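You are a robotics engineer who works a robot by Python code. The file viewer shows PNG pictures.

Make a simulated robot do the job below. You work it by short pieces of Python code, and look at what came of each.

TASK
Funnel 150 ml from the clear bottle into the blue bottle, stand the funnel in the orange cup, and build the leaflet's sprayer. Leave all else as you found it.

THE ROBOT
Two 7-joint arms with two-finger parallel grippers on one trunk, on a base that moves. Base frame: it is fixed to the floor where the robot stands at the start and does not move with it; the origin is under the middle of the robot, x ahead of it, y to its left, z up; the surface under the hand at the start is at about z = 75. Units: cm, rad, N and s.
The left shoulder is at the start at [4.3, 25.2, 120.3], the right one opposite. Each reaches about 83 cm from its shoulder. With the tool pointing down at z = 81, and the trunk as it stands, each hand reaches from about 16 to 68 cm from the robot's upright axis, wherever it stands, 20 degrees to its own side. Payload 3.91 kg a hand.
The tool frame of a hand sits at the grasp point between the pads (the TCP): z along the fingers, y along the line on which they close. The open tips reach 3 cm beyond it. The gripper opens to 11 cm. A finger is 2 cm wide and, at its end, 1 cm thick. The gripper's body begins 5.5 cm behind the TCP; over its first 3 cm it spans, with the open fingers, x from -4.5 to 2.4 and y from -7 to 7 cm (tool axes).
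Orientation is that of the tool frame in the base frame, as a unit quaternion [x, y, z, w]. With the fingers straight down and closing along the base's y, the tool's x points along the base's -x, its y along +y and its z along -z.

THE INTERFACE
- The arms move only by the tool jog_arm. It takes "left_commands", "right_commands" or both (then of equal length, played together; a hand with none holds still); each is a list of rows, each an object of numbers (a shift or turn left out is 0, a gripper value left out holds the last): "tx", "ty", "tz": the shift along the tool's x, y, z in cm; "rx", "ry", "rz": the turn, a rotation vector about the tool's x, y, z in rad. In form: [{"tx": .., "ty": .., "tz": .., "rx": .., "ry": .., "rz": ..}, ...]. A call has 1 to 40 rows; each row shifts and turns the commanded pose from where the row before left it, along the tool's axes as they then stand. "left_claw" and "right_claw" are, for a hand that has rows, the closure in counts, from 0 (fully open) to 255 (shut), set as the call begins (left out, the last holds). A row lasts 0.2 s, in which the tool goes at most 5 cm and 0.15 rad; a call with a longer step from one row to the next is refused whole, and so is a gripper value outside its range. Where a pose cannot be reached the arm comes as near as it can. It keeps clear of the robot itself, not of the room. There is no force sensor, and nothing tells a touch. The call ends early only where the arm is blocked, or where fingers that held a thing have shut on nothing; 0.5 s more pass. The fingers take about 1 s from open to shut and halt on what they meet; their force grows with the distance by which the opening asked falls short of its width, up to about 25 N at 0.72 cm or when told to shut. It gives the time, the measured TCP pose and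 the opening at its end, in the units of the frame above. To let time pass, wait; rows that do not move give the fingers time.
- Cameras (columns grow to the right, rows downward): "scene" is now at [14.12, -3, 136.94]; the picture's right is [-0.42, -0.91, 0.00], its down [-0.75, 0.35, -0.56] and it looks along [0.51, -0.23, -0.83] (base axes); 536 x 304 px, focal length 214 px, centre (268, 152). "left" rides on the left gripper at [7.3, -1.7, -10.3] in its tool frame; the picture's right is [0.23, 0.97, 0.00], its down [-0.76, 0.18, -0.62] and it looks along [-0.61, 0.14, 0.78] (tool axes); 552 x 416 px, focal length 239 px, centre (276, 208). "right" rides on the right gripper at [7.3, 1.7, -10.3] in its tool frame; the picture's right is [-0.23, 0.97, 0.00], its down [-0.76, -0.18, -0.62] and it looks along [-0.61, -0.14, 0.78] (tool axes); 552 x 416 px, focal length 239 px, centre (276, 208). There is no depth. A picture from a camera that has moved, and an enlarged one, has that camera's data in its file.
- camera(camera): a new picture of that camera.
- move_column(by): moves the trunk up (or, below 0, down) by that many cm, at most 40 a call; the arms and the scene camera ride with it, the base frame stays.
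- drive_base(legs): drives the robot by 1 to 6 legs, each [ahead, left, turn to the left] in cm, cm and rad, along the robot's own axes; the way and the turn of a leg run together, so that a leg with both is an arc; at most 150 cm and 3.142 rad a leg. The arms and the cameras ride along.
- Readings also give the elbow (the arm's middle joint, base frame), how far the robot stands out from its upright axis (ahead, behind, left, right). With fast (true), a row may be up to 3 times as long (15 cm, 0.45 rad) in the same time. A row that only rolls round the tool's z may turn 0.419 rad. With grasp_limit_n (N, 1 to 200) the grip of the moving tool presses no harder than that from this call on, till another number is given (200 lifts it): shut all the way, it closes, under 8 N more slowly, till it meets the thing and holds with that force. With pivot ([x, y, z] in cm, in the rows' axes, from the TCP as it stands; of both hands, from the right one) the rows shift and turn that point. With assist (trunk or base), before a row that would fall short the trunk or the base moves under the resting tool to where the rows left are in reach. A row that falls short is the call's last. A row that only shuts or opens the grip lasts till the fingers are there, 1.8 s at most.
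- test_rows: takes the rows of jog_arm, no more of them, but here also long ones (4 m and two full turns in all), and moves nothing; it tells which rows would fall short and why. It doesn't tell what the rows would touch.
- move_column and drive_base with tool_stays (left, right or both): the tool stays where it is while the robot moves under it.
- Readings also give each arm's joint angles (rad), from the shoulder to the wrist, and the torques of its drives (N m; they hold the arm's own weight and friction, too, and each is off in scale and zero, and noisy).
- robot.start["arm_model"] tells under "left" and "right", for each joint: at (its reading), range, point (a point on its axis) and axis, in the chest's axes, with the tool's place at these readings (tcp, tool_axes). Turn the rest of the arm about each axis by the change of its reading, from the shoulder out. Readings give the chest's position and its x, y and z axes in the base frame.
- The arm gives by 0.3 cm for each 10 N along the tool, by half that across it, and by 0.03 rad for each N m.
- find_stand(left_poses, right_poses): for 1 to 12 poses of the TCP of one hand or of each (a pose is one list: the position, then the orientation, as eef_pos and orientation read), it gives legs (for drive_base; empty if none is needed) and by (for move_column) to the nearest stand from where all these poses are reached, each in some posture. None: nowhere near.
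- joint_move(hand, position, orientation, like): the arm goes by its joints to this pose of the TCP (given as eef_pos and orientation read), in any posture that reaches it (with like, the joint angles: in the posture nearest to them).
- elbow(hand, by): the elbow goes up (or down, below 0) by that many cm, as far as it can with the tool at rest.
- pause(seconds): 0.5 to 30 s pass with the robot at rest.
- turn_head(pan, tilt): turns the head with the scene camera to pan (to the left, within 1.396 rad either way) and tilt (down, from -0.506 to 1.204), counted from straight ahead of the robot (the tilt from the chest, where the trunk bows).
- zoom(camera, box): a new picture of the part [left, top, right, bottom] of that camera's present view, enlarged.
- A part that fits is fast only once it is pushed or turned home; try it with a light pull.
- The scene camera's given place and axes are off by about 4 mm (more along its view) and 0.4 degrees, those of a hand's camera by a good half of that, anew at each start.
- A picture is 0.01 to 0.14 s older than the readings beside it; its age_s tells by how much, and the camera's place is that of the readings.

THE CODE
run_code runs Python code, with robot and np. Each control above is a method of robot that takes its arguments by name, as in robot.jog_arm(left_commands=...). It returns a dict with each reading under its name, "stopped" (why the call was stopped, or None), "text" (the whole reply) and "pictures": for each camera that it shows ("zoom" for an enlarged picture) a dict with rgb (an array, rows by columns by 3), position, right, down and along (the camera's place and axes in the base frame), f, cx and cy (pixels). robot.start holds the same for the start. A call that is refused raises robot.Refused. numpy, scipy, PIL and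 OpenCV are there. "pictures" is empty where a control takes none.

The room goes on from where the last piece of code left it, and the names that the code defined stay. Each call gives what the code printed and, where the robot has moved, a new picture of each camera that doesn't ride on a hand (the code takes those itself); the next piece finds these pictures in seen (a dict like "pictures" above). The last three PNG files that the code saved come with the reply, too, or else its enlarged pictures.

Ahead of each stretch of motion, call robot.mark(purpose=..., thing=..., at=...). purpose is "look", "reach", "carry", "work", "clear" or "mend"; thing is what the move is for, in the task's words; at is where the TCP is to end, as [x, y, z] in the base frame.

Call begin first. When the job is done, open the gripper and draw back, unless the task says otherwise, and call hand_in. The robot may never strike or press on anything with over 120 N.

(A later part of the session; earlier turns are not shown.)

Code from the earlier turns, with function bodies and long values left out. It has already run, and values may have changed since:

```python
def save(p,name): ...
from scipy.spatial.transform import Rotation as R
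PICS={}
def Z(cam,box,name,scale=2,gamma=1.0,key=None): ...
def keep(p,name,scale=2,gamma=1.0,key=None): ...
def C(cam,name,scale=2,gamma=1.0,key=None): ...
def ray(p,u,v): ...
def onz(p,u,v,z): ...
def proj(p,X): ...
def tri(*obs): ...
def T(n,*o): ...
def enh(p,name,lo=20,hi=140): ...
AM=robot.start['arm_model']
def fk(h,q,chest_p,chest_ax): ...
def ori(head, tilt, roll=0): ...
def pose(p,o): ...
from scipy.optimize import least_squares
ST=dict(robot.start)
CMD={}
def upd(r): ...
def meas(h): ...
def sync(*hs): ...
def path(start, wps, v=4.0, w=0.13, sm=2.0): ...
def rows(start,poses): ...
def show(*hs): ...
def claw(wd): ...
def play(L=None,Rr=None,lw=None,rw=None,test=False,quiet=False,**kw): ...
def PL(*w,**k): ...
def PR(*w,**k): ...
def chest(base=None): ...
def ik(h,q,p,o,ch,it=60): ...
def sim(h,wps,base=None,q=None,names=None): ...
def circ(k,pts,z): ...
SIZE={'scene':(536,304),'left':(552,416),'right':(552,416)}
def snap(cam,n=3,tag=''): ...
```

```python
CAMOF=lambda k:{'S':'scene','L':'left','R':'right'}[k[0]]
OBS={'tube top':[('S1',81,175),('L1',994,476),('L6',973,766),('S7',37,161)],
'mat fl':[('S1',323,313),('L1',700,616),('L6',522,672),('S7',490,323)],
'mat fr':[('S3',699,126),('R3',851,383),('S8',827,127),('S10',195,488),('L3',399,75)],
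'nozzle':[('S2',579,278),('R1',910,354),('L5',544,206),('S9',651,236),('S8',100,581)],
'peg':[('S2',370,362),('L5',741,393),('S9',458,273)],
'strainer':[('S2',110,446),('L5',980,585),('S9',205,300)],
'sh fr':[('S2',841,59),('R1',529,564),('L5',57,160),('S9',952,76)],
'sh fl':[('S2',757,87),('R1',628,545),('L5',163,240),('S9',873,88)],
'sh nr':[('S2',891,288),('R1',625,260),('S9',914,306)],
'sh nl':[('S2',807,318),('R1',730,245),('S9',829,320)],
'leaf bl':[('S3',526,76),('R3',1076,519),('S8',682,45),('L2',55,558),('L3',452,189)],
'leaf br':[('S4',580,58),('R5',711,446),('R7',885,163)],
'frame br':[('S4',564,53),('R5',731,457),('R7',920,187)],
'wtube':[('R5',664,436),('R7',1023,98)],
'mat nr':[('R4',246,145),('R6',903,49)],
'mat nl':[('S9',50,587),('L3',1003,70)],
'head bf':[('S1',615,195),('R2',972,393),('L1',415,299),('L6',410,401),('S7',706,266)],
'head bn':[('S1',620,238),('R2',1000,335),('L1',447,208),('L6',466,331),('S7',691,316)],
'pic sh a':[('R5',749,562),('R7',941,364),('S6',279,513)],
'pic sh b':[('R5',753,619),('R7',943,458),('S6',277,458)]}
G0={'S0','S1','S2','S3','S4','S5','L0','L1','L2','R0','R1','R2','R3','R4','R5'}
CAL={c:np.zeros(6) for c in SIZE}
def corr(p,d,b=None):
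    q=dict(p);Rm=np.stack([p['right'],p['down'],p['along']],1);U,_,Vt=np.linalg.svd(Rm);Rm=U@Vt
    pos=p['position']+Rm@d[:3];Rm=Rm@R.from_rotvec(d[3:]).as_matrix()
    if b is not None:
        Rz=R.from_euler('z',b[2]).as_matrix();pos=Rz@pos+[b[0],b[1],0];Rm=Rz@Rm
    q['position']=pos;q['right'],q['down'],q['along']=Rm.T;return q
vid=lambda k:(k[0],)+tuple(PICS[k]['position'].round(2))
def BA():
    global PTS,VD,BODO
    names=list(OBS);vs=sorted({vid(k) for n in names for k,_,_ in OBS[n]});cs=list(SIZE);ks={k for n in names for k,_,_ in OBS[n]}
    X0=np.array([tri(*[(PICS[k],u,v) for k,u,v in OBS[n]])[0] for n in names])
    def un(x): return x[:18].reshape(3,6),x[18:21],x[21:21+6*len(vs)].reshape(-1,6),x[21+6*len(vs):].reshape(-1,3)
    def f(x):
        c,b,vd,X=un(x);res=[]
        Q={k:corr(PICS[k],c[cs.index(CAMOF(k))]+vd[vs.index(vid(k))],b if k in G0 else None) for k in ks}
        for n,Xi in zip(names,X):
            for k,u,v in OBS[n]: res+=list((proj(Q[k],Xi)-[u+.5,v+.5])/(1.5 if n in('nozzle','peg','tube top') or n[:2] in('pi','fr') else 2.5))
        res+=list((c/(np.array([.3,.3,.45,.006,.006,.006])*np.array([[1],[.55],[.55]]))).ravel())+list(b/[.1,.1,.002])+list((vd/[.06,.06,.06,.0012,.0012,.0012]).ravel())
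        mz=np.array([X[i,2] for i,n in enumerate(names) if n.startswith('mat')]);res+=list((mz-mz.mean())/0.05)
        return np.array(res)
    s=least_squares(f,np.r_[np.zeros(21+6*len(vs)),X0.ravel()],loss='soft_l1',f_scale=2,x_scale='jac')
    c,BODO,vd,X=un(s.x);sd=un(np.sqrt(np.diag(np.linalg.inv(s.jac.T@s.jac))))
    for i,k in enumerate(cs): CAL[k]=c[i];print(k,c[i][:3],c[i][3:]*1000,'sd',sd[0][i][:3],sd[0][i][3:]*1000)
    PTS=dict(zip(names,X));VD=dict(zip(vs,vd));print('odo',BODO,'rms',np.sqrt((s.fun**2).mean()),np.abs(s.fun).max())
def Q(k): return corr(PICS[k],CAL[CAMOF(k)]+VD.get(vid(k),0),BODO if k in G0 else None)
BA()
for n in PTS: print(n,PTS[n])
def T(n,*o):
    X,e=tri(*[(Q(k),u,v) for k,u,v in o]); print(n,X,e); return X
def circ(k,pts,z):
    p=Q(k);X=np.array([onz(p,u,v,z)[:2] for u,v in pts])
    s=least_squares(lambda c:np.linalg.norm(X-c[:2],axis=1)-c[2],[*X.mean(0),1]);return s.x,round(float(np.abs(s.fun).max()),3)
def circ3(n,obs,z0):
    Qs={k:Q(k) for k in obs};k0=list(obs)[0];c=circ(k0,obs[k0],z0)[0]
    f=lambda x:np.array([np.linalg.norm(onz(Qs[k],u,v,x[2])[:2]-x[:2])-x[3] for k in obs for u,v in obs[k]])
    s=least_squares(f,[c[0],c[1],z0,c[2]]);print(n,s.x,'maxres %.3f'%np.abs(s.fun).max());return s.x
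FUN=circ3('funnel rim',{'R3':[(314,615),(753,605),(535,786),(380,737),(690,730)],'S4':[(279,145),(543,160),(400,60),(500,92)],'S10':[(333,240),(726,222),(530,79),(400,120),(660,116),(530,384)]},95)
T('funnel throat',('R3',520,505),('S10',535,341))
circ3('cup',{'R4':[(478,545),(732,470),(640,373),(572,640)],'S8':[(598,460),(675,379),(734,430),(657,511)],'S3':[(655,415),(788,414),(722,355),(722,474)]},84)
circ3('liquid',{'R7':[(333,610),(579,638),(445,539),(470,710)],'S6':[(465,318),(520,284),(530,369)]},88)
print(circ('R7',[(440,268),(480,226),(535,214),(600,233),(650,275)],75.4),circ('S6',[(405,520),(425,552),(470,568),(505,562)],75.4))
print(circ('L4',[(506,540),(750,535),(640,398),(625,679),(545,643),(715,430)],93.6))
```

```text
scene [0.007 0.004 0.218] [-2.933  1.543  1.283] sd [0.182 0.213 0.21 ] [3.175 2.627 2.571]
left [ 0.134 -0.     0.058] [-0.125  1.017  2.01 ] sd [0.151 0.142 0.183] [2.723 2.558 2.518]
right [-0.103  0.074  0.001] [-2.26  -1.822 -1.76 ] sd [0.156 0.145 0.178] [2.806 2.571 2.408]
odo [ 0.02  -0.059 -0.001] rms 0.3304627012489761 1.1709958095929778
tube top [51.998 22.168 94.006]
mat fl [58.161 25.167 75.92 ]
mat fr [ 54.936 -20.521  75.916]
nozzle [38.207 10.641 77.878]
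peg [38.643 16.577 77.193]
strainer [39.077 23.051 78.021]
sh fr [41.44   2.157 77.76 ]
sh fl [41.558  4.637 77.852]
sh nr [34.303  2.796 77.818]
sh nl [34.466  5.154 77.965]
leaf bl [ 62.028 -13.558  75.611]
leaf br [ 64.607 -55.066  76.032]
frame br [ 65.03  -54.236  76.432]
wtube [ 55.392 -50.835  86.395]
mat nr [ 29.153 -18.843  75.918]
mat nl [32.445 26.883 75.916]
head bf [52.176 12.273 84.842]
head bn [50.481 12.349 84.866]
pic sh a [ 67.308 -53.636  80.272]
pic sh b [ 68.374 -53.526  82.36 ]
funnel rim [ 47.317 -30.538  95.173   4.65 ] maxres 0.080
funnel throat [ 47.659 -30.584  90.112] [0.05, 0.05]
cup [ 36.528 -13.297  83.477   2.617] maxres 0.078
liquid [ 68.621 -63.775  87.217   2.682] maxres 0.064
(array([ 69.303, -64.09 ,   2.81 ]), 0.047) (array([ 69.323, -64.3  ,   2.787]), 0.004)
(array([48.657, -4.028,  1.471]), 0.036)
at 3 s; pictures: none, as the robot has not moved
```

```python
C('scene',None,key='S11')
T('wtube',('S11',634,235),('R7',1023,98))
print(circ('S6',[(548,80),(565,60),(603,52),(635,58)],95),circ('S6',[(548,80),(565,60),(603,52),(635,58)],96))
def tst(h,wps): print(h,robot.test_rows(**{h+'_commands':rows(CMD[h],[(np.array(w[0],float),w[1]) for w in wps])})['text'])
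tst('right',[([45,-58,108],ori(-80,60)),([56,-64,88],ori(0,5)),([69.3,-64.1,85],ori(0,0)),([58,-60,104],ori(0,0)),([54,-16,104],ori(30,0,-50)),([54,-14,102],ori(30,0,-90))])
tst('left',[([47.3,-30.5,103],ori(245,90)),([47.3,-30.5,96],ori(245,90)),([47.3,-30.5,108],ori(245,90)),([48.6,-4,108],ori(245,90)),([48.6,-4,99],ori(245,90)),([42,12,112],ori(245,90)),([36.5,-13.3,88],ori(245,90)),([39,23,95],ori(260,90)),([39,23,79.5],ori(260,90)),([52,22,99],ori(260,90))])
def family(h,p,o,n=150):
    rg=np.array(AM[h]['range']);rs=np.random.RandomState(0);out=[]
    for i in range(n):
        q,e,el=ik(h,rs.uniform(rg[:,0],rg[:,1]),np.array(p,float),o,chest(),it=80)
        if e<1e-3 and all(np.abs(q-x[0]).max()>0.45 for x in out): out.append((q,el))
    for q,el in sorted(out,key=lambda x:x[1][2]): print(q.round(2),el.round(0))
family('right',[52,-64,92],ori(0,5),60)
```

```text
wtube [ 55.873 -50.911  85.644] [0.04, 0.04]
(array([ 72.453, -66.508,   2.481]), 0.031) (array([ 71.027, -65.51 ,   2.422]), 0.031)
right right hand would fall short: row 3, 4, 5, 6 (row 3: joint 1 at its end (1 is at the shoulder); short by 10.3 cm and 0.052 rad; another posture of the arm reaches the last pose; with assist the robot looks for a place from which the rows are in reach)
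left left hand would fall short: row 3 (row 3: the arm would meet the robot's body; short by 2.0 cm and 0.0 rad; another posture of the arm reaches the last pose; with assist the robot looks for a place from which the rows are in reach)
[ 0.28 -0.1   0.78  1.99  0.98 -0.71  2.19] [  8. -47.  87.]
[ 0.06  0.19  0.52  1.99 -2.34  0.39 -0.47] [  3. -58.  88.]
[ 0.52 -0.28  1.04  1.99 -2.18  0.97 -1.19] [ 14. -40.  89.]
[-0.04  0.4   0.39  1.99  0.31 -0.26 -2.95] [  2. -64.  91.]
[-0.05  0.41  0.38  1.99 -2.86  0.25  0.22] [  2. -64.  91.]
[-0.09  0.52  0.31  1.99 -0.16 -0.25 -2.39] [  2. -67.  93.]
[-0.12  0.61  0.26  1.99  2.69  0.27  1.11] [  3. -70.  95.]
[-0.15  0.71  0.21  1.99 -0.68 -0.34 -1.72] [  3. -72.  97.]
[ 1.19 -0.39  1.76  1.99  0.72 -1.49  1.47] [ 29. -34.  99.]
[-0.19  0.88  0.11  1.99  2.25  0.47  1.76] [  5. -75. 101.]
[-0.21  1.04  0.    1.99 -0.96 -0.61 -1.18] [  8. -78. 104.]
[ 1.52 -0.27  2.11  1.99 -2.64  1.7  -1.96] [ 36. -36. 107.]
[ 0.    1.38 -0.45  1.99 -0.97 -0.91 -0.88] [ 14. -80. 112.]
[ 0.06  1.4  -0.53  1.99  2.17  0.93  2.28] [ 15. -80. 113.]
[ 0.91  1.48 -1.46  1.99 -0.94 -1.05 -0.76] [ 18. -80. 115.]
[ 1.36  1.47 -1.94  1.99 -0.93 -1.09 -0.73] [ 19. -80. 116.]
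[ 1.5   1.46 -2.1   1.99  2.22  1.1   2.43] [ 20. -80. 117.]
[ 1.92  1.41 -2.57  1.99 -0.9  -1.17 -0.66] [ 21. -79. 118.]
[-1.12  1.77  0.45  1.99 -0.89 -1.2  -0.63] [ 22. -79. 119.]
at 3 s; pictures: scene
```

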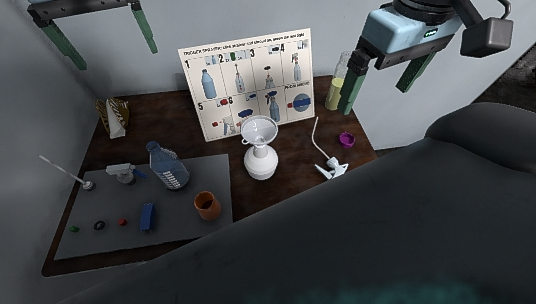

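```python
def jpath(h,q1):
    q0=np.array(ST[h+'_joint angles'])
    for s in np.linspace(0,1,9):
        t,Rt,pts,_=fk(h,q0+(q1-q0)*s,*chest());print('  ',t.round(0),'z',Rt[:,2].round(1),'elbow',pts[3].round(0))
pre=(np.array([56,-64.2,92.]),ori(0,8))
for q0 in ([-0.19,0.88,0.11,1.99,2.25,0.47,1.76],[-0.19,0.88,0.11,1.99,-0.9,-0.47,-1.38]):
    q,e,el=ik('right',q0,*pre,chest());print(q,e,el);jpath('right',q)
    sim('right',[([69.3,-64.1,85],ori(0,0)),([60,-60,104],ori(0,0)),([55,-35,105],ori(20,0,-20)),([54,-16,104],ori(30,0,-50)),([54,-14,102],ori(30,0,-90))],q=q)
family('right',[54,-14,102],ori(30,0,-85),60)
```

```text
[-0.028  0.992 -0.028  1.903  2.425  0.501  1.707] 3.9363789324948874e-07 [  9.928 -76.575 102.186]
   [ 35. -48. 116.] z [ 0.  0. -1.] elbow [ 18. -73. 141.]
   [ 38. -45. 114.] z [ 0.   0.3 -0.9] elbow [ 19. -76. 136.]
   [ 42. -44. 114.] z [ 0.1  0.6 -0.8] elbow [ 19. -78. 132.]
   [ 46. -44. 114.] z [ 0.3  0.8 -0.6] elbow [ 19. -80. 126.]
   [ 51. -46. 113.] z [ 0.5  0.8 -0.3] elbow [ 18. -80. 121.]
   [ 55. -50. 111.] z [ 0.7  0.7 -0.2] elbow [ 16. -81. 116.]
   [ 57. -55. 106.] z [ 0.8  0.5 -0.1] elbow [ 15. -80. 111.]
   [ 58. -60. 100.] z [ 1.   0.3 -0.1] elbow [ 12. -79. 106.]
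   [ 56. -64.  92.] z [ 1.  -0.  -0.1] elbow [ 10. -77. 102.]
[ 69.3 -64.1  85. ] q [ 0.65  0.2   0.51  1.12  1.81 -0.35  1.33] err 0.000 elbow [ 22. -54.  90.] maxy -54
[ 60 -60 104] q [ 0.55 -0.02  0.62  2.04  0.58 -0.78  2.55] err 0.000 elbow [ 17. -48.  88.] maxy -48
[ 55 -35 105] q [ 0.4  -0.22  0.1   2.22  0.32 -0.77  2.33] err 0.000 elbow [ 11. -41.  88.] maxy -41
[ 54 -16 104] q [ 0.48 -0.29 -0.3   1.94 -0.06 -0.59  2.08] err 0.000 elbow [ 13. -37.  89.] maxy -37
[ 54 -14 102] q [ 0.53 -0.16 -0.44  1.86 -0.28 -0.55  1.75] err 0.000 elbow [ 15. -40.  89.] maxy -37
[-0.028  0.993 -0.028  1.903 -0.717 -0.501 -1.433] 4.232686432607182e-07 [  9.94  -76.589 102.208]
   [ 35. -48. 116.] z [ 0.  0. -1.] elbow [ 18. -73. 141.]
   [ 43. -51. 114.] z [ 0.3  0.1 -1. ] elbow [ 19. -76. 136.]
   [ 49. -54. 113.] z [ 0.5  0.1 -0.9] elbow [ 19. -78. 132.]
   [ 54. -58. 111.] z [ 0.7  0.  -0.7] elbow [ 19. -80. 126.]
   [ 58. -62. 109.] z [ 0.8 -0.  -0.6] elbow [ 18. -80. 121.]
   [ 59. -65. 106.] z [ 0.9 -0.1 -0.4] elbow [ 16. -81. 116.]
   [ 59. -66. 102.] z [ 1.  -0.1 -0.3] elbow [ 15. -80. 111.]
   [ 58. -66.  97.] z [ 1.  -0.1 -0.2] elbow [ 12. -79. 106.]
   [ 56. -64.  92.] z [ 1.  -0.  -0.1] elbow [ 10. -77. 102.]
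[ 69.3 -64.1  85. ] q [ 0.65  0.2   0.51  1.12 -1.33  0.35 -1.81] err 0.000 elbow [ 22. -54.  90.] maxy -54
[ 60 -60 104] q [ 0.55 -0.02  0.62  2.04 -2.57  0.78 -0.59] err 0.000 elbow [ 17. -48.  88.] maxy -48
[ 55 -35 105] q [ 0.4  -0.25  0.12  2.22 -2.8   0.78 -0.86] err 0.000 elbow [ 11. -40.  88.] maxy -40
[ 54 -16 104] q [ 0.42 -0.4  -0.15  1.95 -2.86  0.61 -1.48] err 0.085 elbow [ 11. -34.  90.] maxy -34
[ 54 -14 102] q [ 0.41 -0.4  -0.16  1.87 -2.86  0.53 -2.22] err 0.113 elbow [ 10. -34.  90.] maxy -34
[ 0.53 -0.17 -0.43  1.86  2.86  0.54 -1.31] [ 15. -40.  89.]
[ 0.62 -0.01 -0.58  1.86 -0.43 -0.61  2.17] [ 19. -44.  89.]
[ 0.44 -0.4  -0.25  1.86  0.   -0.51  1.3 ] [ 11. -34.  91.]
[ 0.94  0.31 -1.01  1.86  2.56  0.86 -0.34] [ 29. -52.  95.]
[ 1.1   0.39 -1.21  1.86 -0.57 -0.96  3.  ] [ 32. -54.  98.]
[ 1.39  0.44 -1.54  1.86 -0.53 -1.11 -3.  ] [ 37. -54. 105.]
[ 1.98  0.25 -2.25  1.86  2.85  1.37  0.76] [ 41. -48. 121.]
[ 2.15  0.08 -2.47  1.86 -0.16 -1.43 -2.14] [ 40. -43. 126.]
at 3 s; pictures: none, as the robot has not moved
```

```python
pre=(np.array([57,-64.2,90.]),ori(0,6))
q,e,el=ik('right',[-0.03,0.99,-0.03,1.9,2.42,0.5,1.7],*pre,chest());print(q)
robot.mark(purpose='reach',thing='clear bottle',at=pre[0].tolist())
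r=upd(robot.joint_move(hand='right',position=pre[0].tolist(),orientation=pre[1].as_quat().tolist(),like=q.tolist()));print(r['text'])
CMD['right']=pre;show()
tst('left',[([47.3,-30.5,103],ori(245,90)),([47.3,-30.5,96],ori(245,90)),([47.3,-30.5,108],ori(245,90)),([48.6,-4,108],ori(245,90)),([48.6,-4,99],ori(245,90))])
C('right','a.png',key='R8');Z('scene',[300,45,380,115],'b.png',gamma=0.9,key='S12');
```

```text
[ 0.039  0.874 -0.034  1.806  2.283  0.413  1.738]
time_s: 6.8
left_eef_pos: [53.74, -6.74, 116.77]
left_orientation: [-0.104, 0.995, 0.001, 0.0]
left_grip_width: 11.01
left_joint angles: [2.328, 0.127, -1.871, 0.997, -1.089, 1.609, -2.328]
left_joint torques: [21.08, 3.73, 4.05, -2.54, 0.06, -0.16, -0.22]
left_elbow: [27.0, 8.57, 133.57]
right_eef_pos: [57.04, -64.17, 89.97]
right_orientation: [0.743, -0.001, 0.67, -0.001]
right_grip_width: 11.01
right_joint angles: [0.038, 0.857, -0.017, 1.805, 2.295, 0.398, 1.714]
right_joint torques: [5.34, 10.37, 6.83, 4.85, -0.43, 0.08, 0.05]
right_elbow: [9.69, -73.65, 98.79]
trunk travel left (down, up): [-46.0, 5.5]
robot x, y, heading: [-1.54, -25.01, 0.21]
stands out: [63.2, 28.0, 34.4, 57.8]
chest position: [0.64, -24.33, 121.01]
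chest axes: [[0.9246, 0.196, -0.3265], [-0.2073, 0.9783, 0.0], [0.3194, 0.0677, 0.9452]]
head pan, tilt: [-0.431, 0.977]
left [ 53.74  -6.74 116.77] err [-0.01  0.02  0.02] rot [0. 0. 0.] grip 11.01 elbow [27.0, 8.57, 133.57]
  q [2.328, 0.127, -1.871, 0.997, -1.089, 1.609, -2.328] tau [21.08, 3.73, 4.05, -2.54, 0.06, -0.16, -0.22]
right [ 57.04 -64.17  89.97] err [ 0.04  0.03 -0.03] rot [ 0.003 -0.001 -0.   ] grip 11.01 elbow [9.69, -73.65, 98.79]
  q [0.038, 0.857, -0.017, 1.805, 2.295, 0.398, 1.714] tau [5.34, 10.37, 6.83, 4.85, -0.43, 0.08, 0.05]
left left hand would fall short: row 3 (row 3: the arm would meet the robot's body; short by 2.0 cm and 0.0 rad; another posture of the arm reaches the last pose; with assist the robot looks for a place from which the rows are in reach)
at 7 s; pictures: scene, a.png, b.png
```

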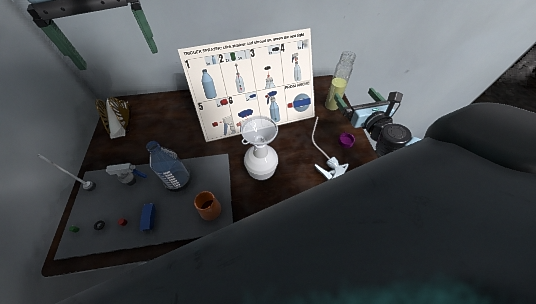

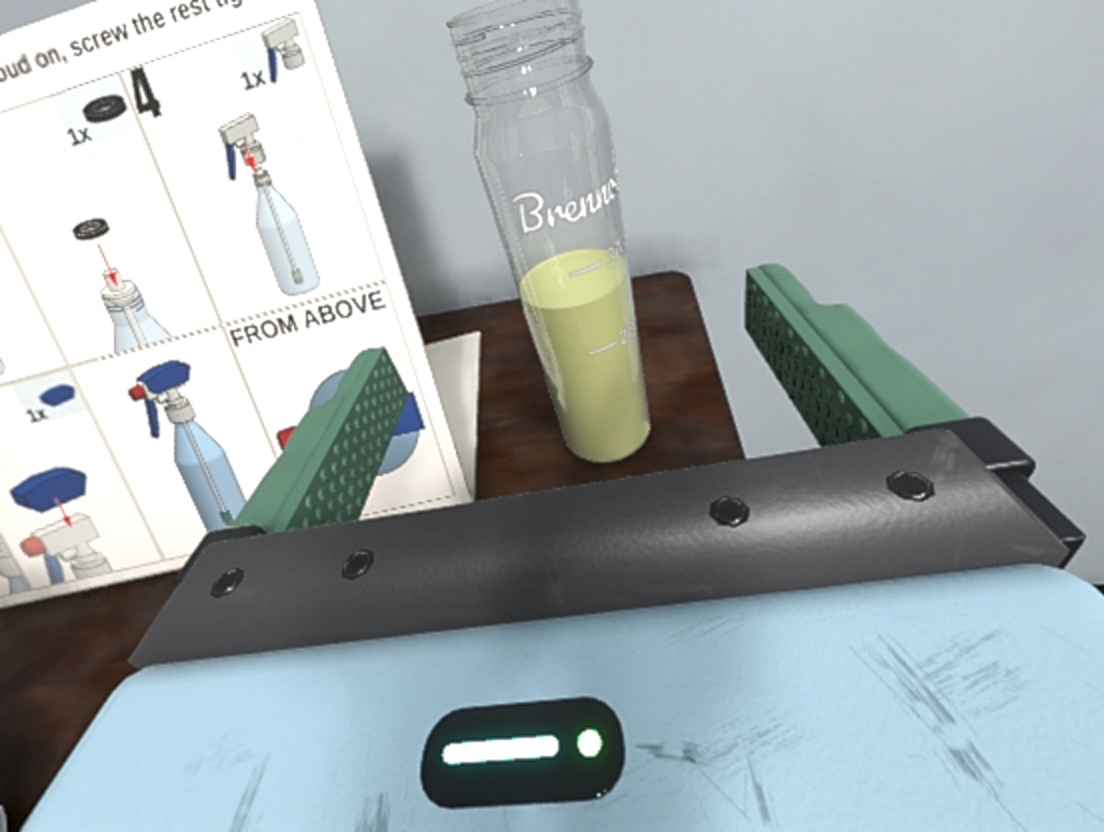

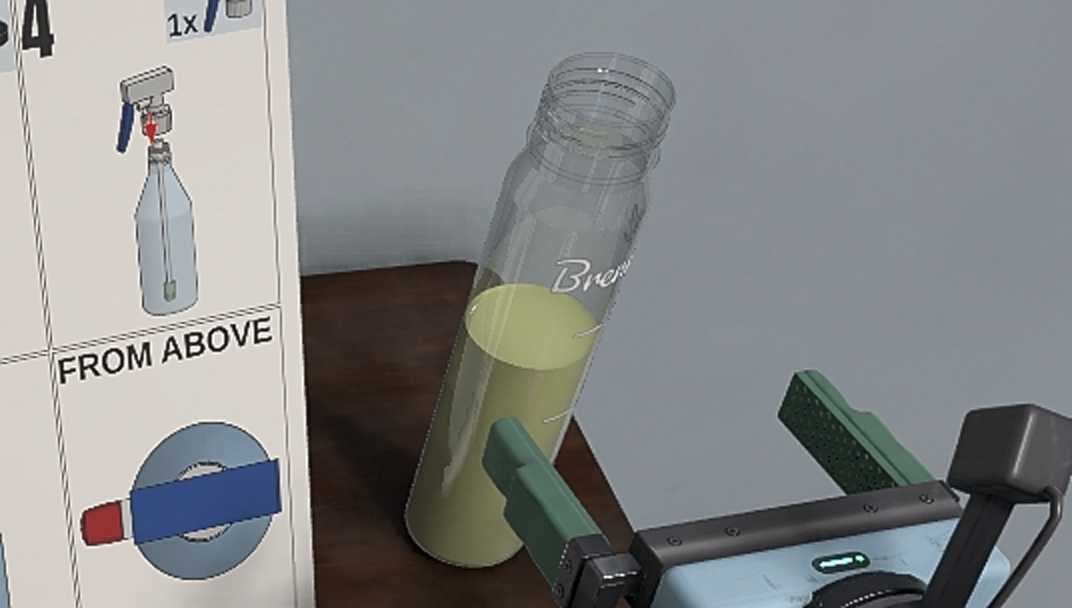

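```python
snap('right',4,'pre bottle')
circ3('mouth',{'S12':[(548,80),(565,60),(603,52),(645,62),(675,95),(620,113)],'R8':[(447,23)]},97)
circ3('liquid',{'R7':[(333,610),(579,638),(445,539),(470,710)],'S12':[(465,318),(520,284),(530,369),(601,332)],'R8':[(521,287),(629,270),(580,250),(570,307)]},87)
circ3('foot',{'R7':[(440,268),(480,226),(535,214),(600,233),(650,275)],'S12':[(405,520),(425,552),(470,568),(505,562)],'R8':[(570,448),(607,463),(640,448)]},75.4)
def sil(k,u,v,c):
    o,d=ray(Q(k),u,v);t=((np.array(c)-o[:2])@d[:2])/(d[:2]@d[:2]);X=o+t*d
    return round(X[2],2),round(float(np.cross(d[:2]/np.linalg.norm(d[:2]),X[:2]-c)),2)
CB=np.array([69.3,-64.2])
for u,v in [(447,23),(457,55),(470,105),(474,150),(497,225),(522,300),(563,432),(580,5),(585,50),(593,85),(609,120),(621,210),(633,300),(650,422)]: print(u,v,sil('R8',u,v,CB))
for u,v in [(548,80),(527,150),(507,175),(470,295),(407,505),(676,98),(650,185),(650,212),(603,335),(560,450)]: print(u,v,sil('S12',u,v,CB))
Z('right',[205,0,325,90],'c.png',key='R9')
OF=ori(245,90)
robot.mark(purpose='reach',thing='funnel',at=[47.35,-30.55,96])
play(L=PL(([47.35,-30.55,101.5],OF)))
C('left','a.png',key='L7');Z('scene',[210,85,310,165],'b.png',key='S13');
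```

```text
mouth [ 69.816 -64.414  97.094   2.154] maxres 0.297
liquid [ 69.595 -64.386  86.36    2.752] maxres 0.290
foot [ 69.504 -64.34   75.045   2.726] maxres 0.227
447 23 (np.float64(97.11), 2.03)
457 55 (np.float64(96.19), 2.02)
470 105 (np.float64(94.64), 2.1)
474 150 (np.float64(93.17), 2.47)
497 225 (np.float64(90.06), 2.5)
522 300 (np.float64(86.15), 2.45)
563 432 (np.float64(76.29), 2.5)
580 5 (np.float64(96.5), -2.56)
585 50 (np.float64(95.25), -2.51)
593 85 (np.float64(94.14), -2.61)
609 120 (np.float64(92.88), -3.02)
621 210 (np.float64(89.31), -3.03)
633 300 (np.float64(84.66), -3.03)
650 422 (np.float64(75.55), -3.09)
548 80 (np.float64(97.09), 2.29)
527 150 (np.float64(94.22), 2.27)
507 175 (np.float64(93.05), 2.73)
470 295 (np.float64(87.48), 2.77)
407 505 (np.float64(75.81), 2.78)
676 98 (np.float64(97.45), -2.29)
650 185 (np.float64(93.95), -2.5)
650 212 (np.float64(92.89), -2.85)
603 335 (np.float64(87.14), -2.83)
560 450 (np.float64(81.03), -2.85)
t 9.9 rows 10
left [ 47.42 -30.53 101.48] err [ 0.07  0.02 -0.02] rot [ 0.006 -0.001  0.002] grip 11.01 elbow [30.49, -4.94, 121.89]
  q [1.958, -0.291, -1.653, 0.997, -1.475, 1.52, -0.93] tau [19.55, 3.37, 5.0, -0.04, -0.01, -0.25, -0.24]
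at 10 s; pictures: scene, c.png, a.png, b.png
```

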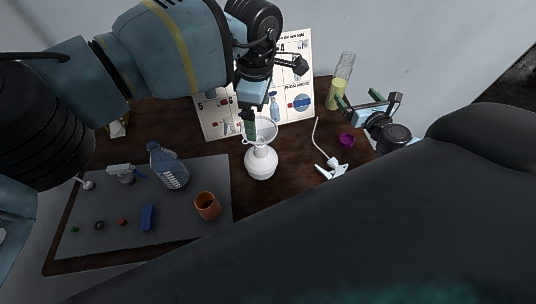

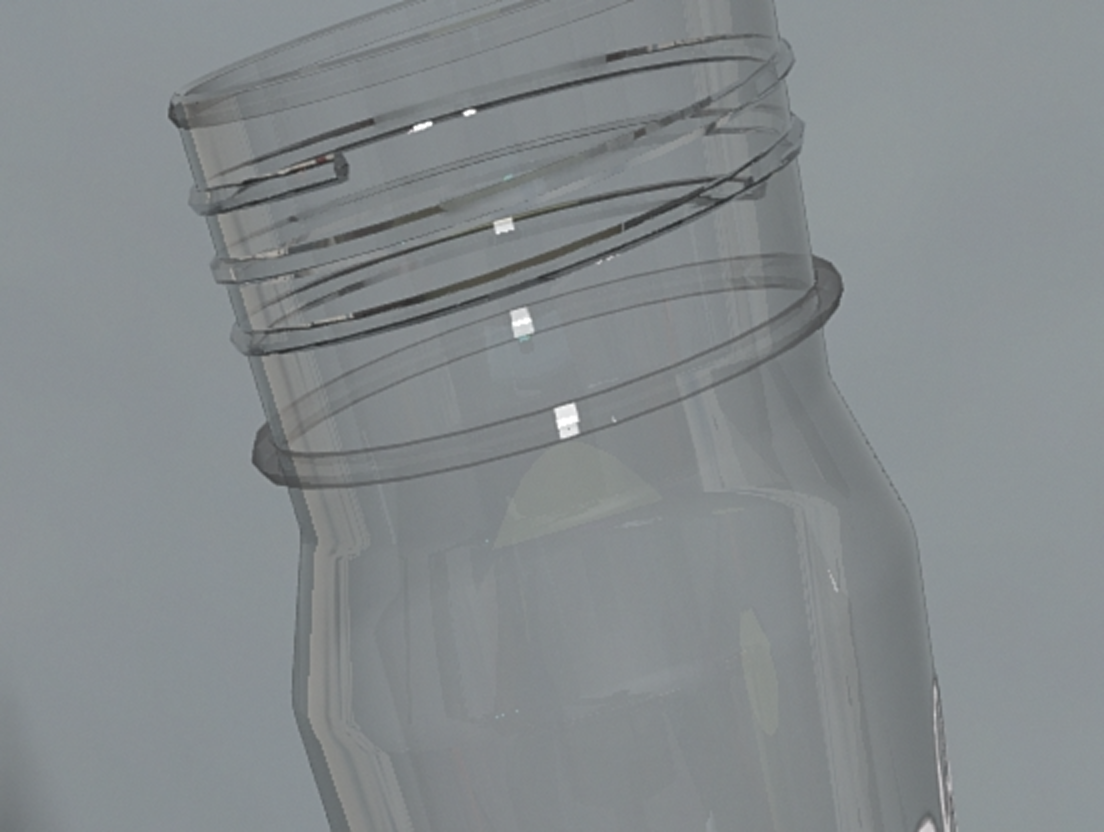

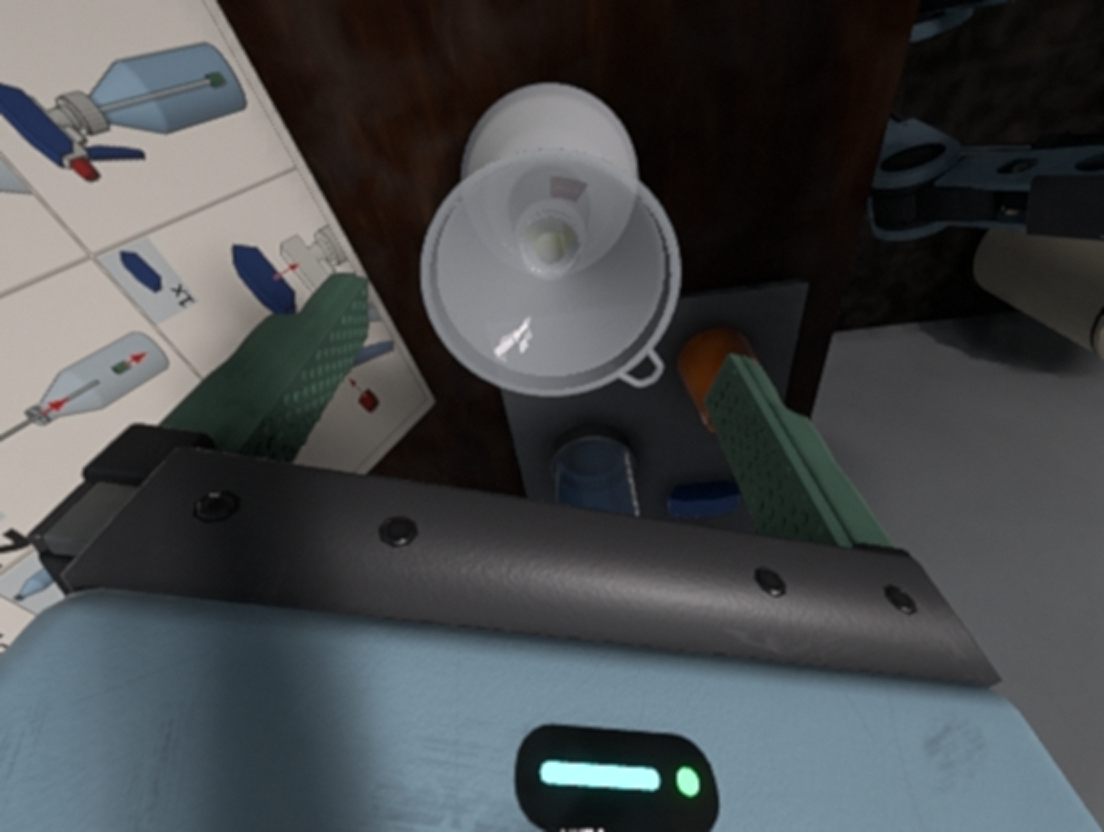

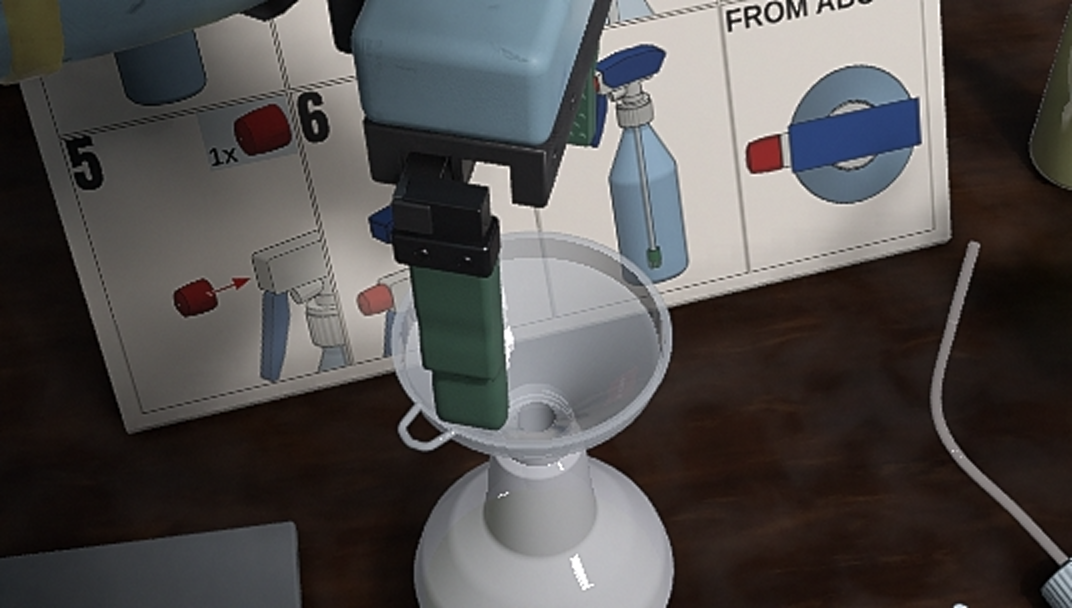

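```python
snap('left',4,'pre funnel')
Z('left',[200,65,350,205],'a.png',key='L8',gamma=0.8);Z('left',[390,20,552,170],'b.png',key='L9',gamma=0.5)
Z('left',[120,110,240,230],'c.png',key='L10',gamma=0.8);
```

```text
at 10 s; pictures: a.png, b.png, c.png
```

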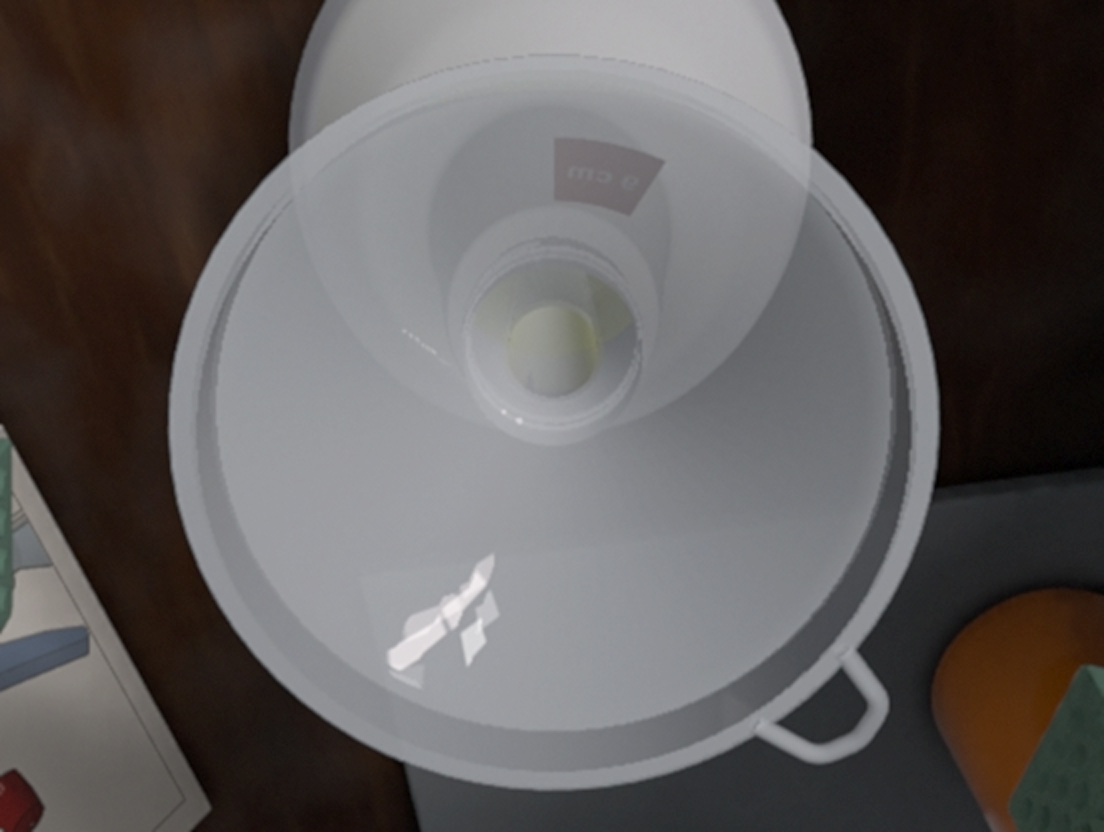

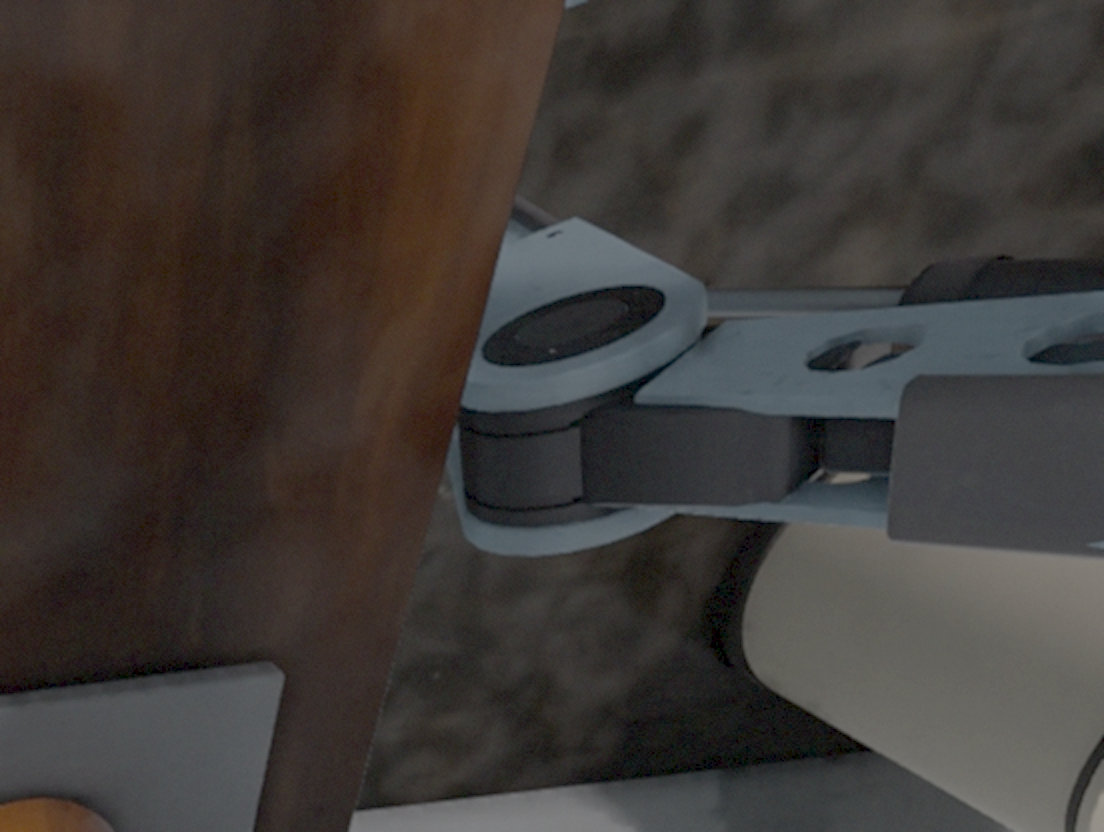

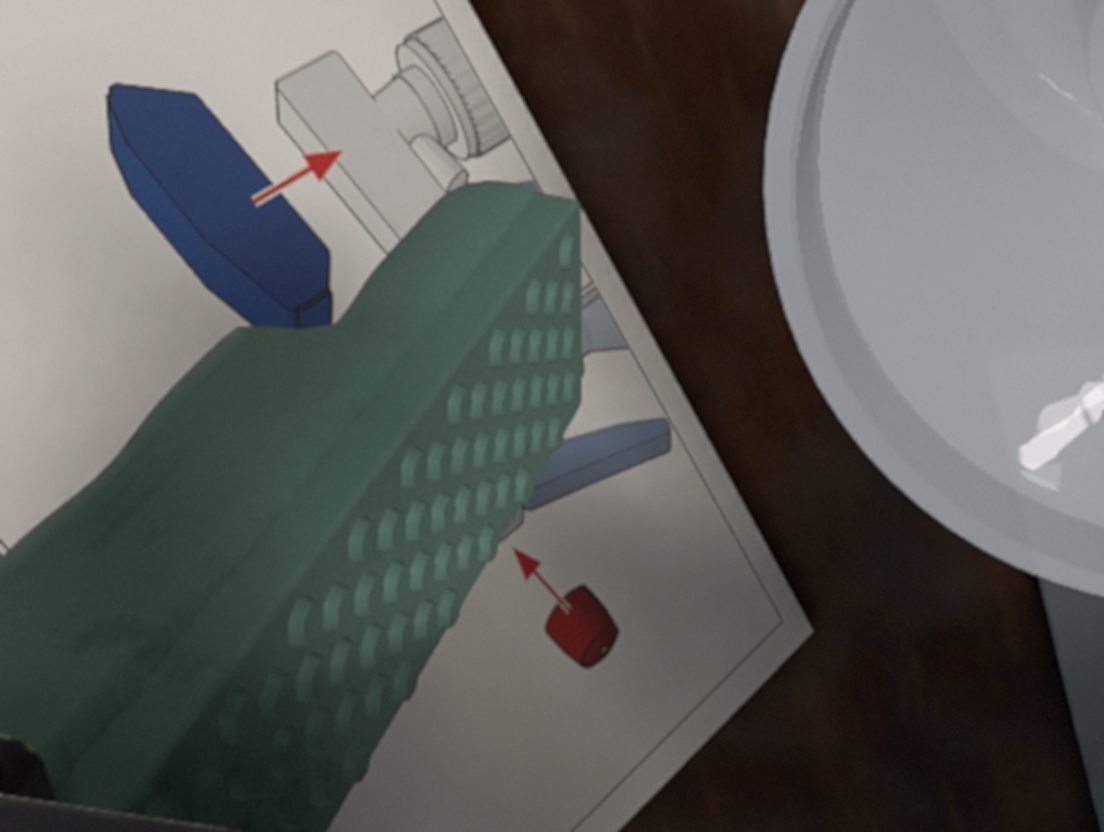

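```python
OBS['leaf bl']+=[('L10',812,632)];OBS['mat nr']+=[('L9',272,662)];OBS['wtube']+=[('S13',975,243)]
OBS['throat']=[('R3',520,505),('S10',535,341),('L8',553,349)]
FUN=circ3('funnel rim',{'R3':[(314,615),(753,605),(535,786),(380,737),(690,730)],'L8':[(169,425),(940,420),(555,54),(555,789),(283,685),(830,165),(270,168)],'S10':[(333,240),(726,222),(530,79),(400,120),(660,116),(530,384)]},95)
T('throat',*OBS['throat'])
assert np.linalg.norm(FUN[:3]-[47.35,-30.55,95.15])<0.5
g=np.array([FUN[0],FUN[1],96.0])
play(L=PL((g,OF),v=2.5))
play(L=[CMD['left']],lw=0,grasp_limit_n=9)
assert 8<ST['left_grip_width']<9.8
robot.mark(purpose='carry',thing='funnel',at=[48.7,-4,99.5])
play(L=PL((g+[0,0,7.5],OF),v=2))
C('left','a.png');Z('scene',[210,85,310,165],'b.png',key='S14');
```

```text
funnel rim [ 47.165 -30.552  95.306   4.652] maxres 0.095
throat [ 47.189 -30.561  90.73 ] [0.03, 0.1, 0.09]
t 11.3 rows 5
left [ 47.21 -30.68  96.03] err [ 0.045 -0.128  0.03 ] rot [ 0.001 -0.002 -0.001] grip 11.01 elbow [30.1, -5.39, 117.91]
  q [1.84, -0.3, -1.662, 0.979, -1.585, 1.478, -0.932] tau [18.65, 2.25, 4.74, 0.24, -0.07, -0.23, -0.28]
t 13.6 rows 1
left [ 47.23 -30.65  95.98] err [ 0.065 -0.098 -0.02 ] rot [ 0.001 -0.002 -0.001] grip 8.73 elbow [29.99, -5.33, 117.77]
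  q [1.84, -0.3, -1.662, 0.979, -1.585, 1.478, -0.932] tau [19.12, 1.24, 4.77, 0.4, 0.03, -0.14, -0.21]
t 15.2 rows 6
left [ 47.26 -30.48 103.68] err [0.095 0.072 0.18 ] rot [ 0.001 -0.002 -0.001] grip 8.65 elbow [30.29, -4.69, 122.13]
  q [1.963, -0.283, -1.574, 1.014, -1.515, 1.585, -0.92] tau [19.57, 2.6, 5.15, 0.07, 0.06, -0.14, -0.19]
at 15 s; pictures: scene, a.png, b.png
```

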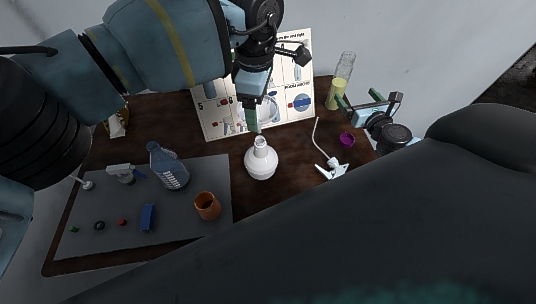

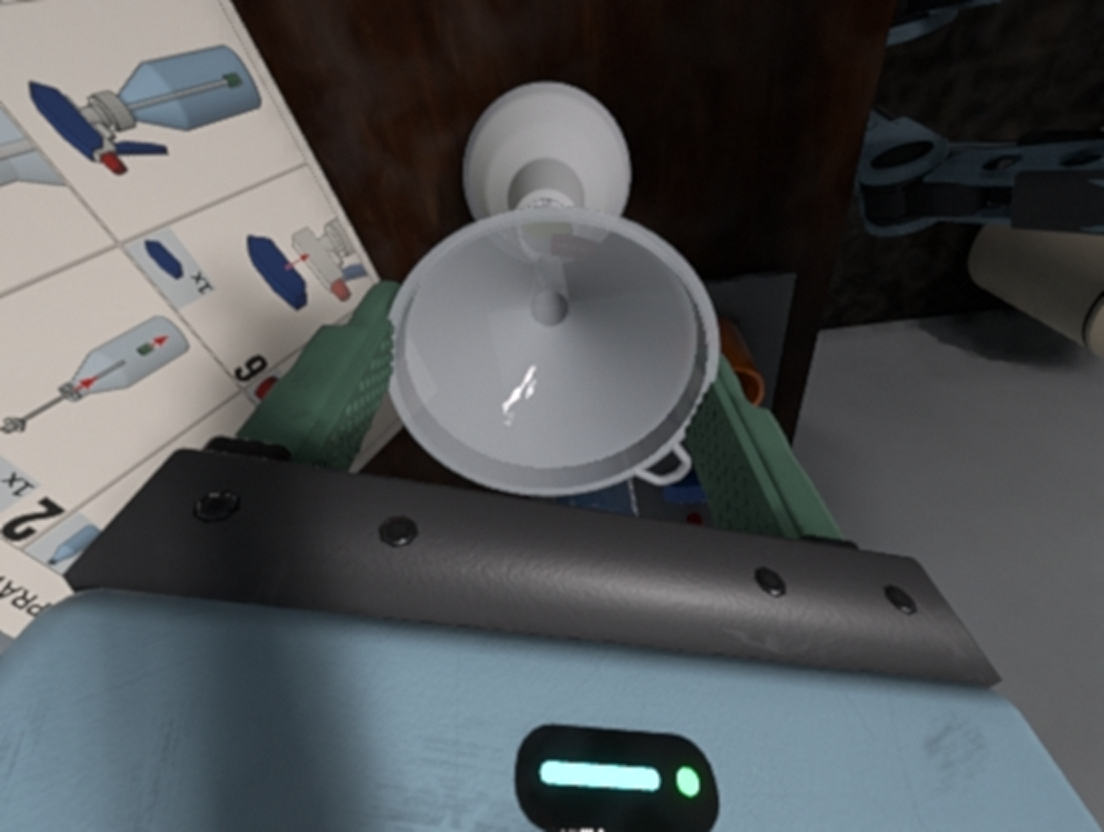

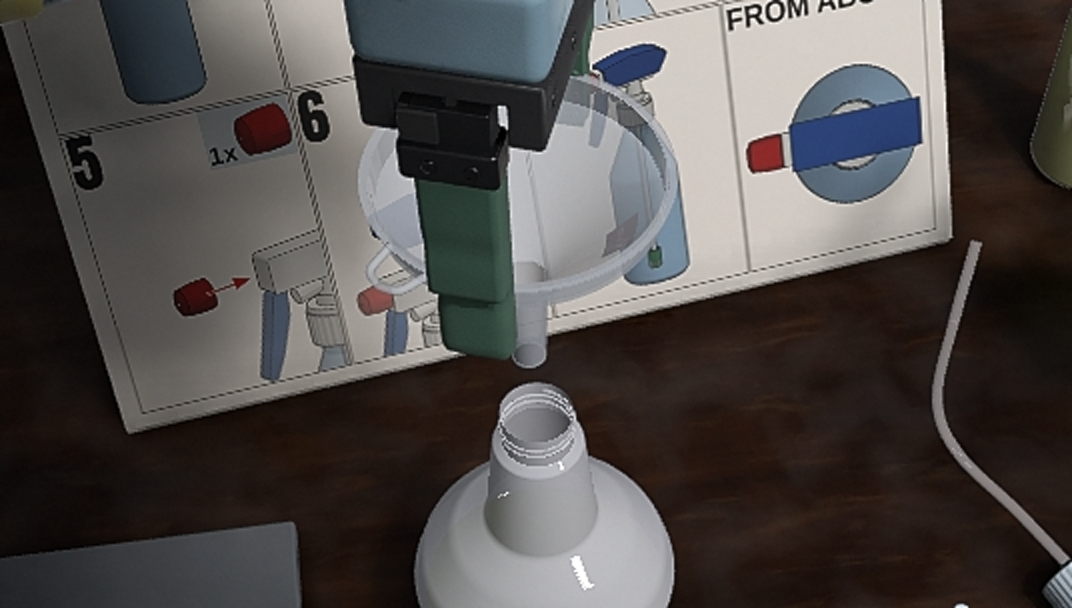

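```python
c=np.array([47.2,-30.55])
print('tip',sil('S14',530,355,c),'white mouth',sil('S14',536,408,c),sil('S14',499,408,c),sil('S14',573,406,c),'throat',sil('S14',525,280,c))
BM=circ3('blue mouth',{'S3':[(317,105),(335,82),(356,76),(382,86),(395,104)],'R2':[(642,565),(625,600),(590,623),(550,634)],'S8':[(272,78),(290,51),(322,39),(345,47)]},94)
for k,u,v in [('S3',356,109),('R2',566,578),('S8',314,74)]: print(sil(k,u,v,np.array([48.66,-4.03])))
```

```text
tip (np.float64(94.22), 0.21) white mouth (np.float64(91.29), 0.1) (np.float64(91.46), 1.39) (np.float64(91.36), -1.2) throat (np.float64(97.97), 0.24)
blue mouth [48.641 -4.122 94.458  1.399] maxres 0.090
(np.float64(94.28), -0.13)
(np.float64(94.1), -0.11)
(np.float64(94.25), -0.01)
at 15 s; pictures: none, as the robot has not moved
```

```python
BM=np.array([48.62,-4.05,94.25])
play(L=PL(([47.9,-16,106.5],OF),([BM[0],BM[1],106.2],OF),([BM[0],BM[1],104.6],OF,2)))
Z('left',[200,65,350,205],'a.png',key='L11',gamma=0.8);Z('scene',[110,100,200,170],'b.png',key='S15',gamma=0.7);
```

```text
t 17.7 rows 10
left [ 48.55  -4.07 104.71] err [-0.07 -0.02  0.11] rot [ 0.001 -0.002 -0.001] grip 8.65 elbow [26.53, 17.25, 121.97]
  q [1.962, 0.394, -1.552, 1.463, -1.525, 1.618, -1.148] tau [21.15, 1.97, 6.56, 0.05, 0.07, -0.08, -0.14]
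at 18 s; pictures: scene, a.png, b.png
```

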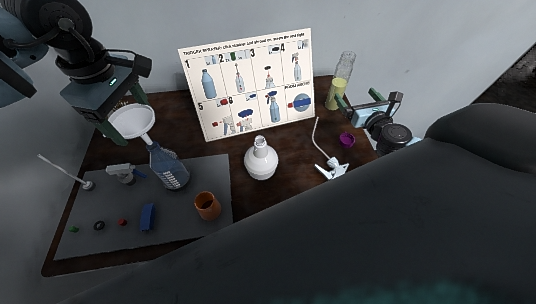

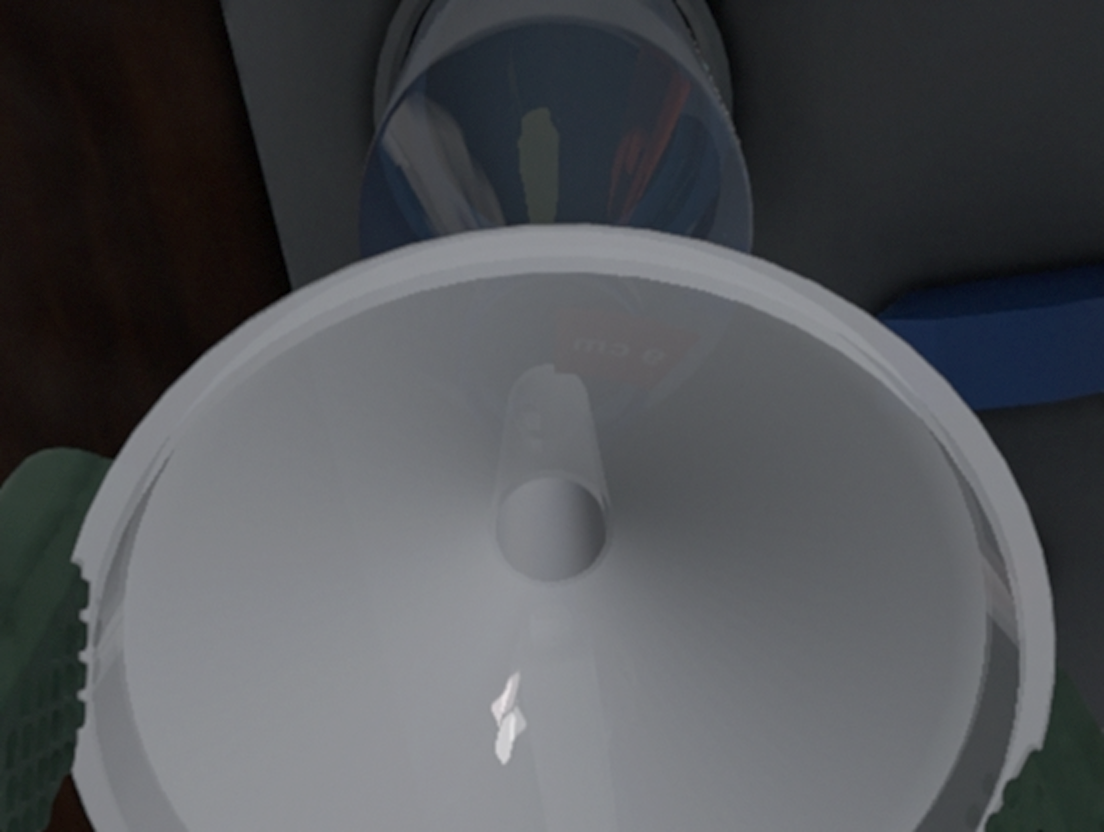

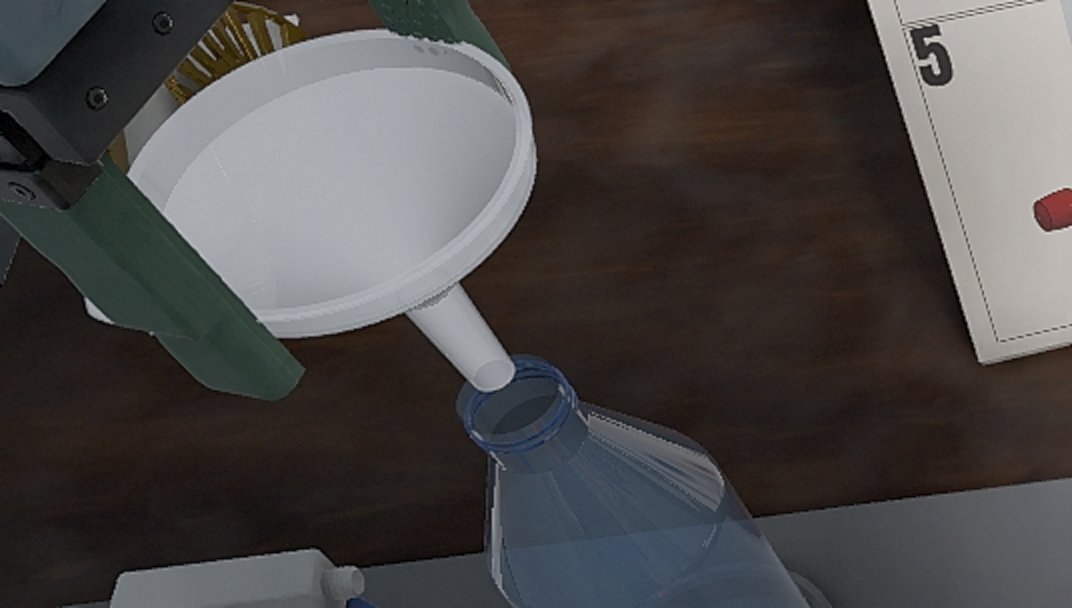

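```python
play(L=PL(([BM[0]+.03,BM[1],100.3],OF,2),([BM[0]+.03,BM[1],98.8],OF,1)))
Z('left',[200,65,350,205],'a.png',gamma=0.8);Z('scene',[110,115,200,185],'b.png',key='S16',gamma=0.7);
```

```text
t 19.3 rows 6
left [48.82 -4.15 99.23] err [ 0.17 -0.1   0.43] rot [ 0.    -0.004 -0.001] grip 8.65 elbow [26.4, 17.23, 119.4]
  q [1.876, 0.396, -1.59, 1.464, -1.597, 1.536, -1.148] tau [18.15, 2.03, 4.39, 0.22, -0.19, -0.17, -0.13]
at 19 s; pictures: scene, a.png, b.png
```

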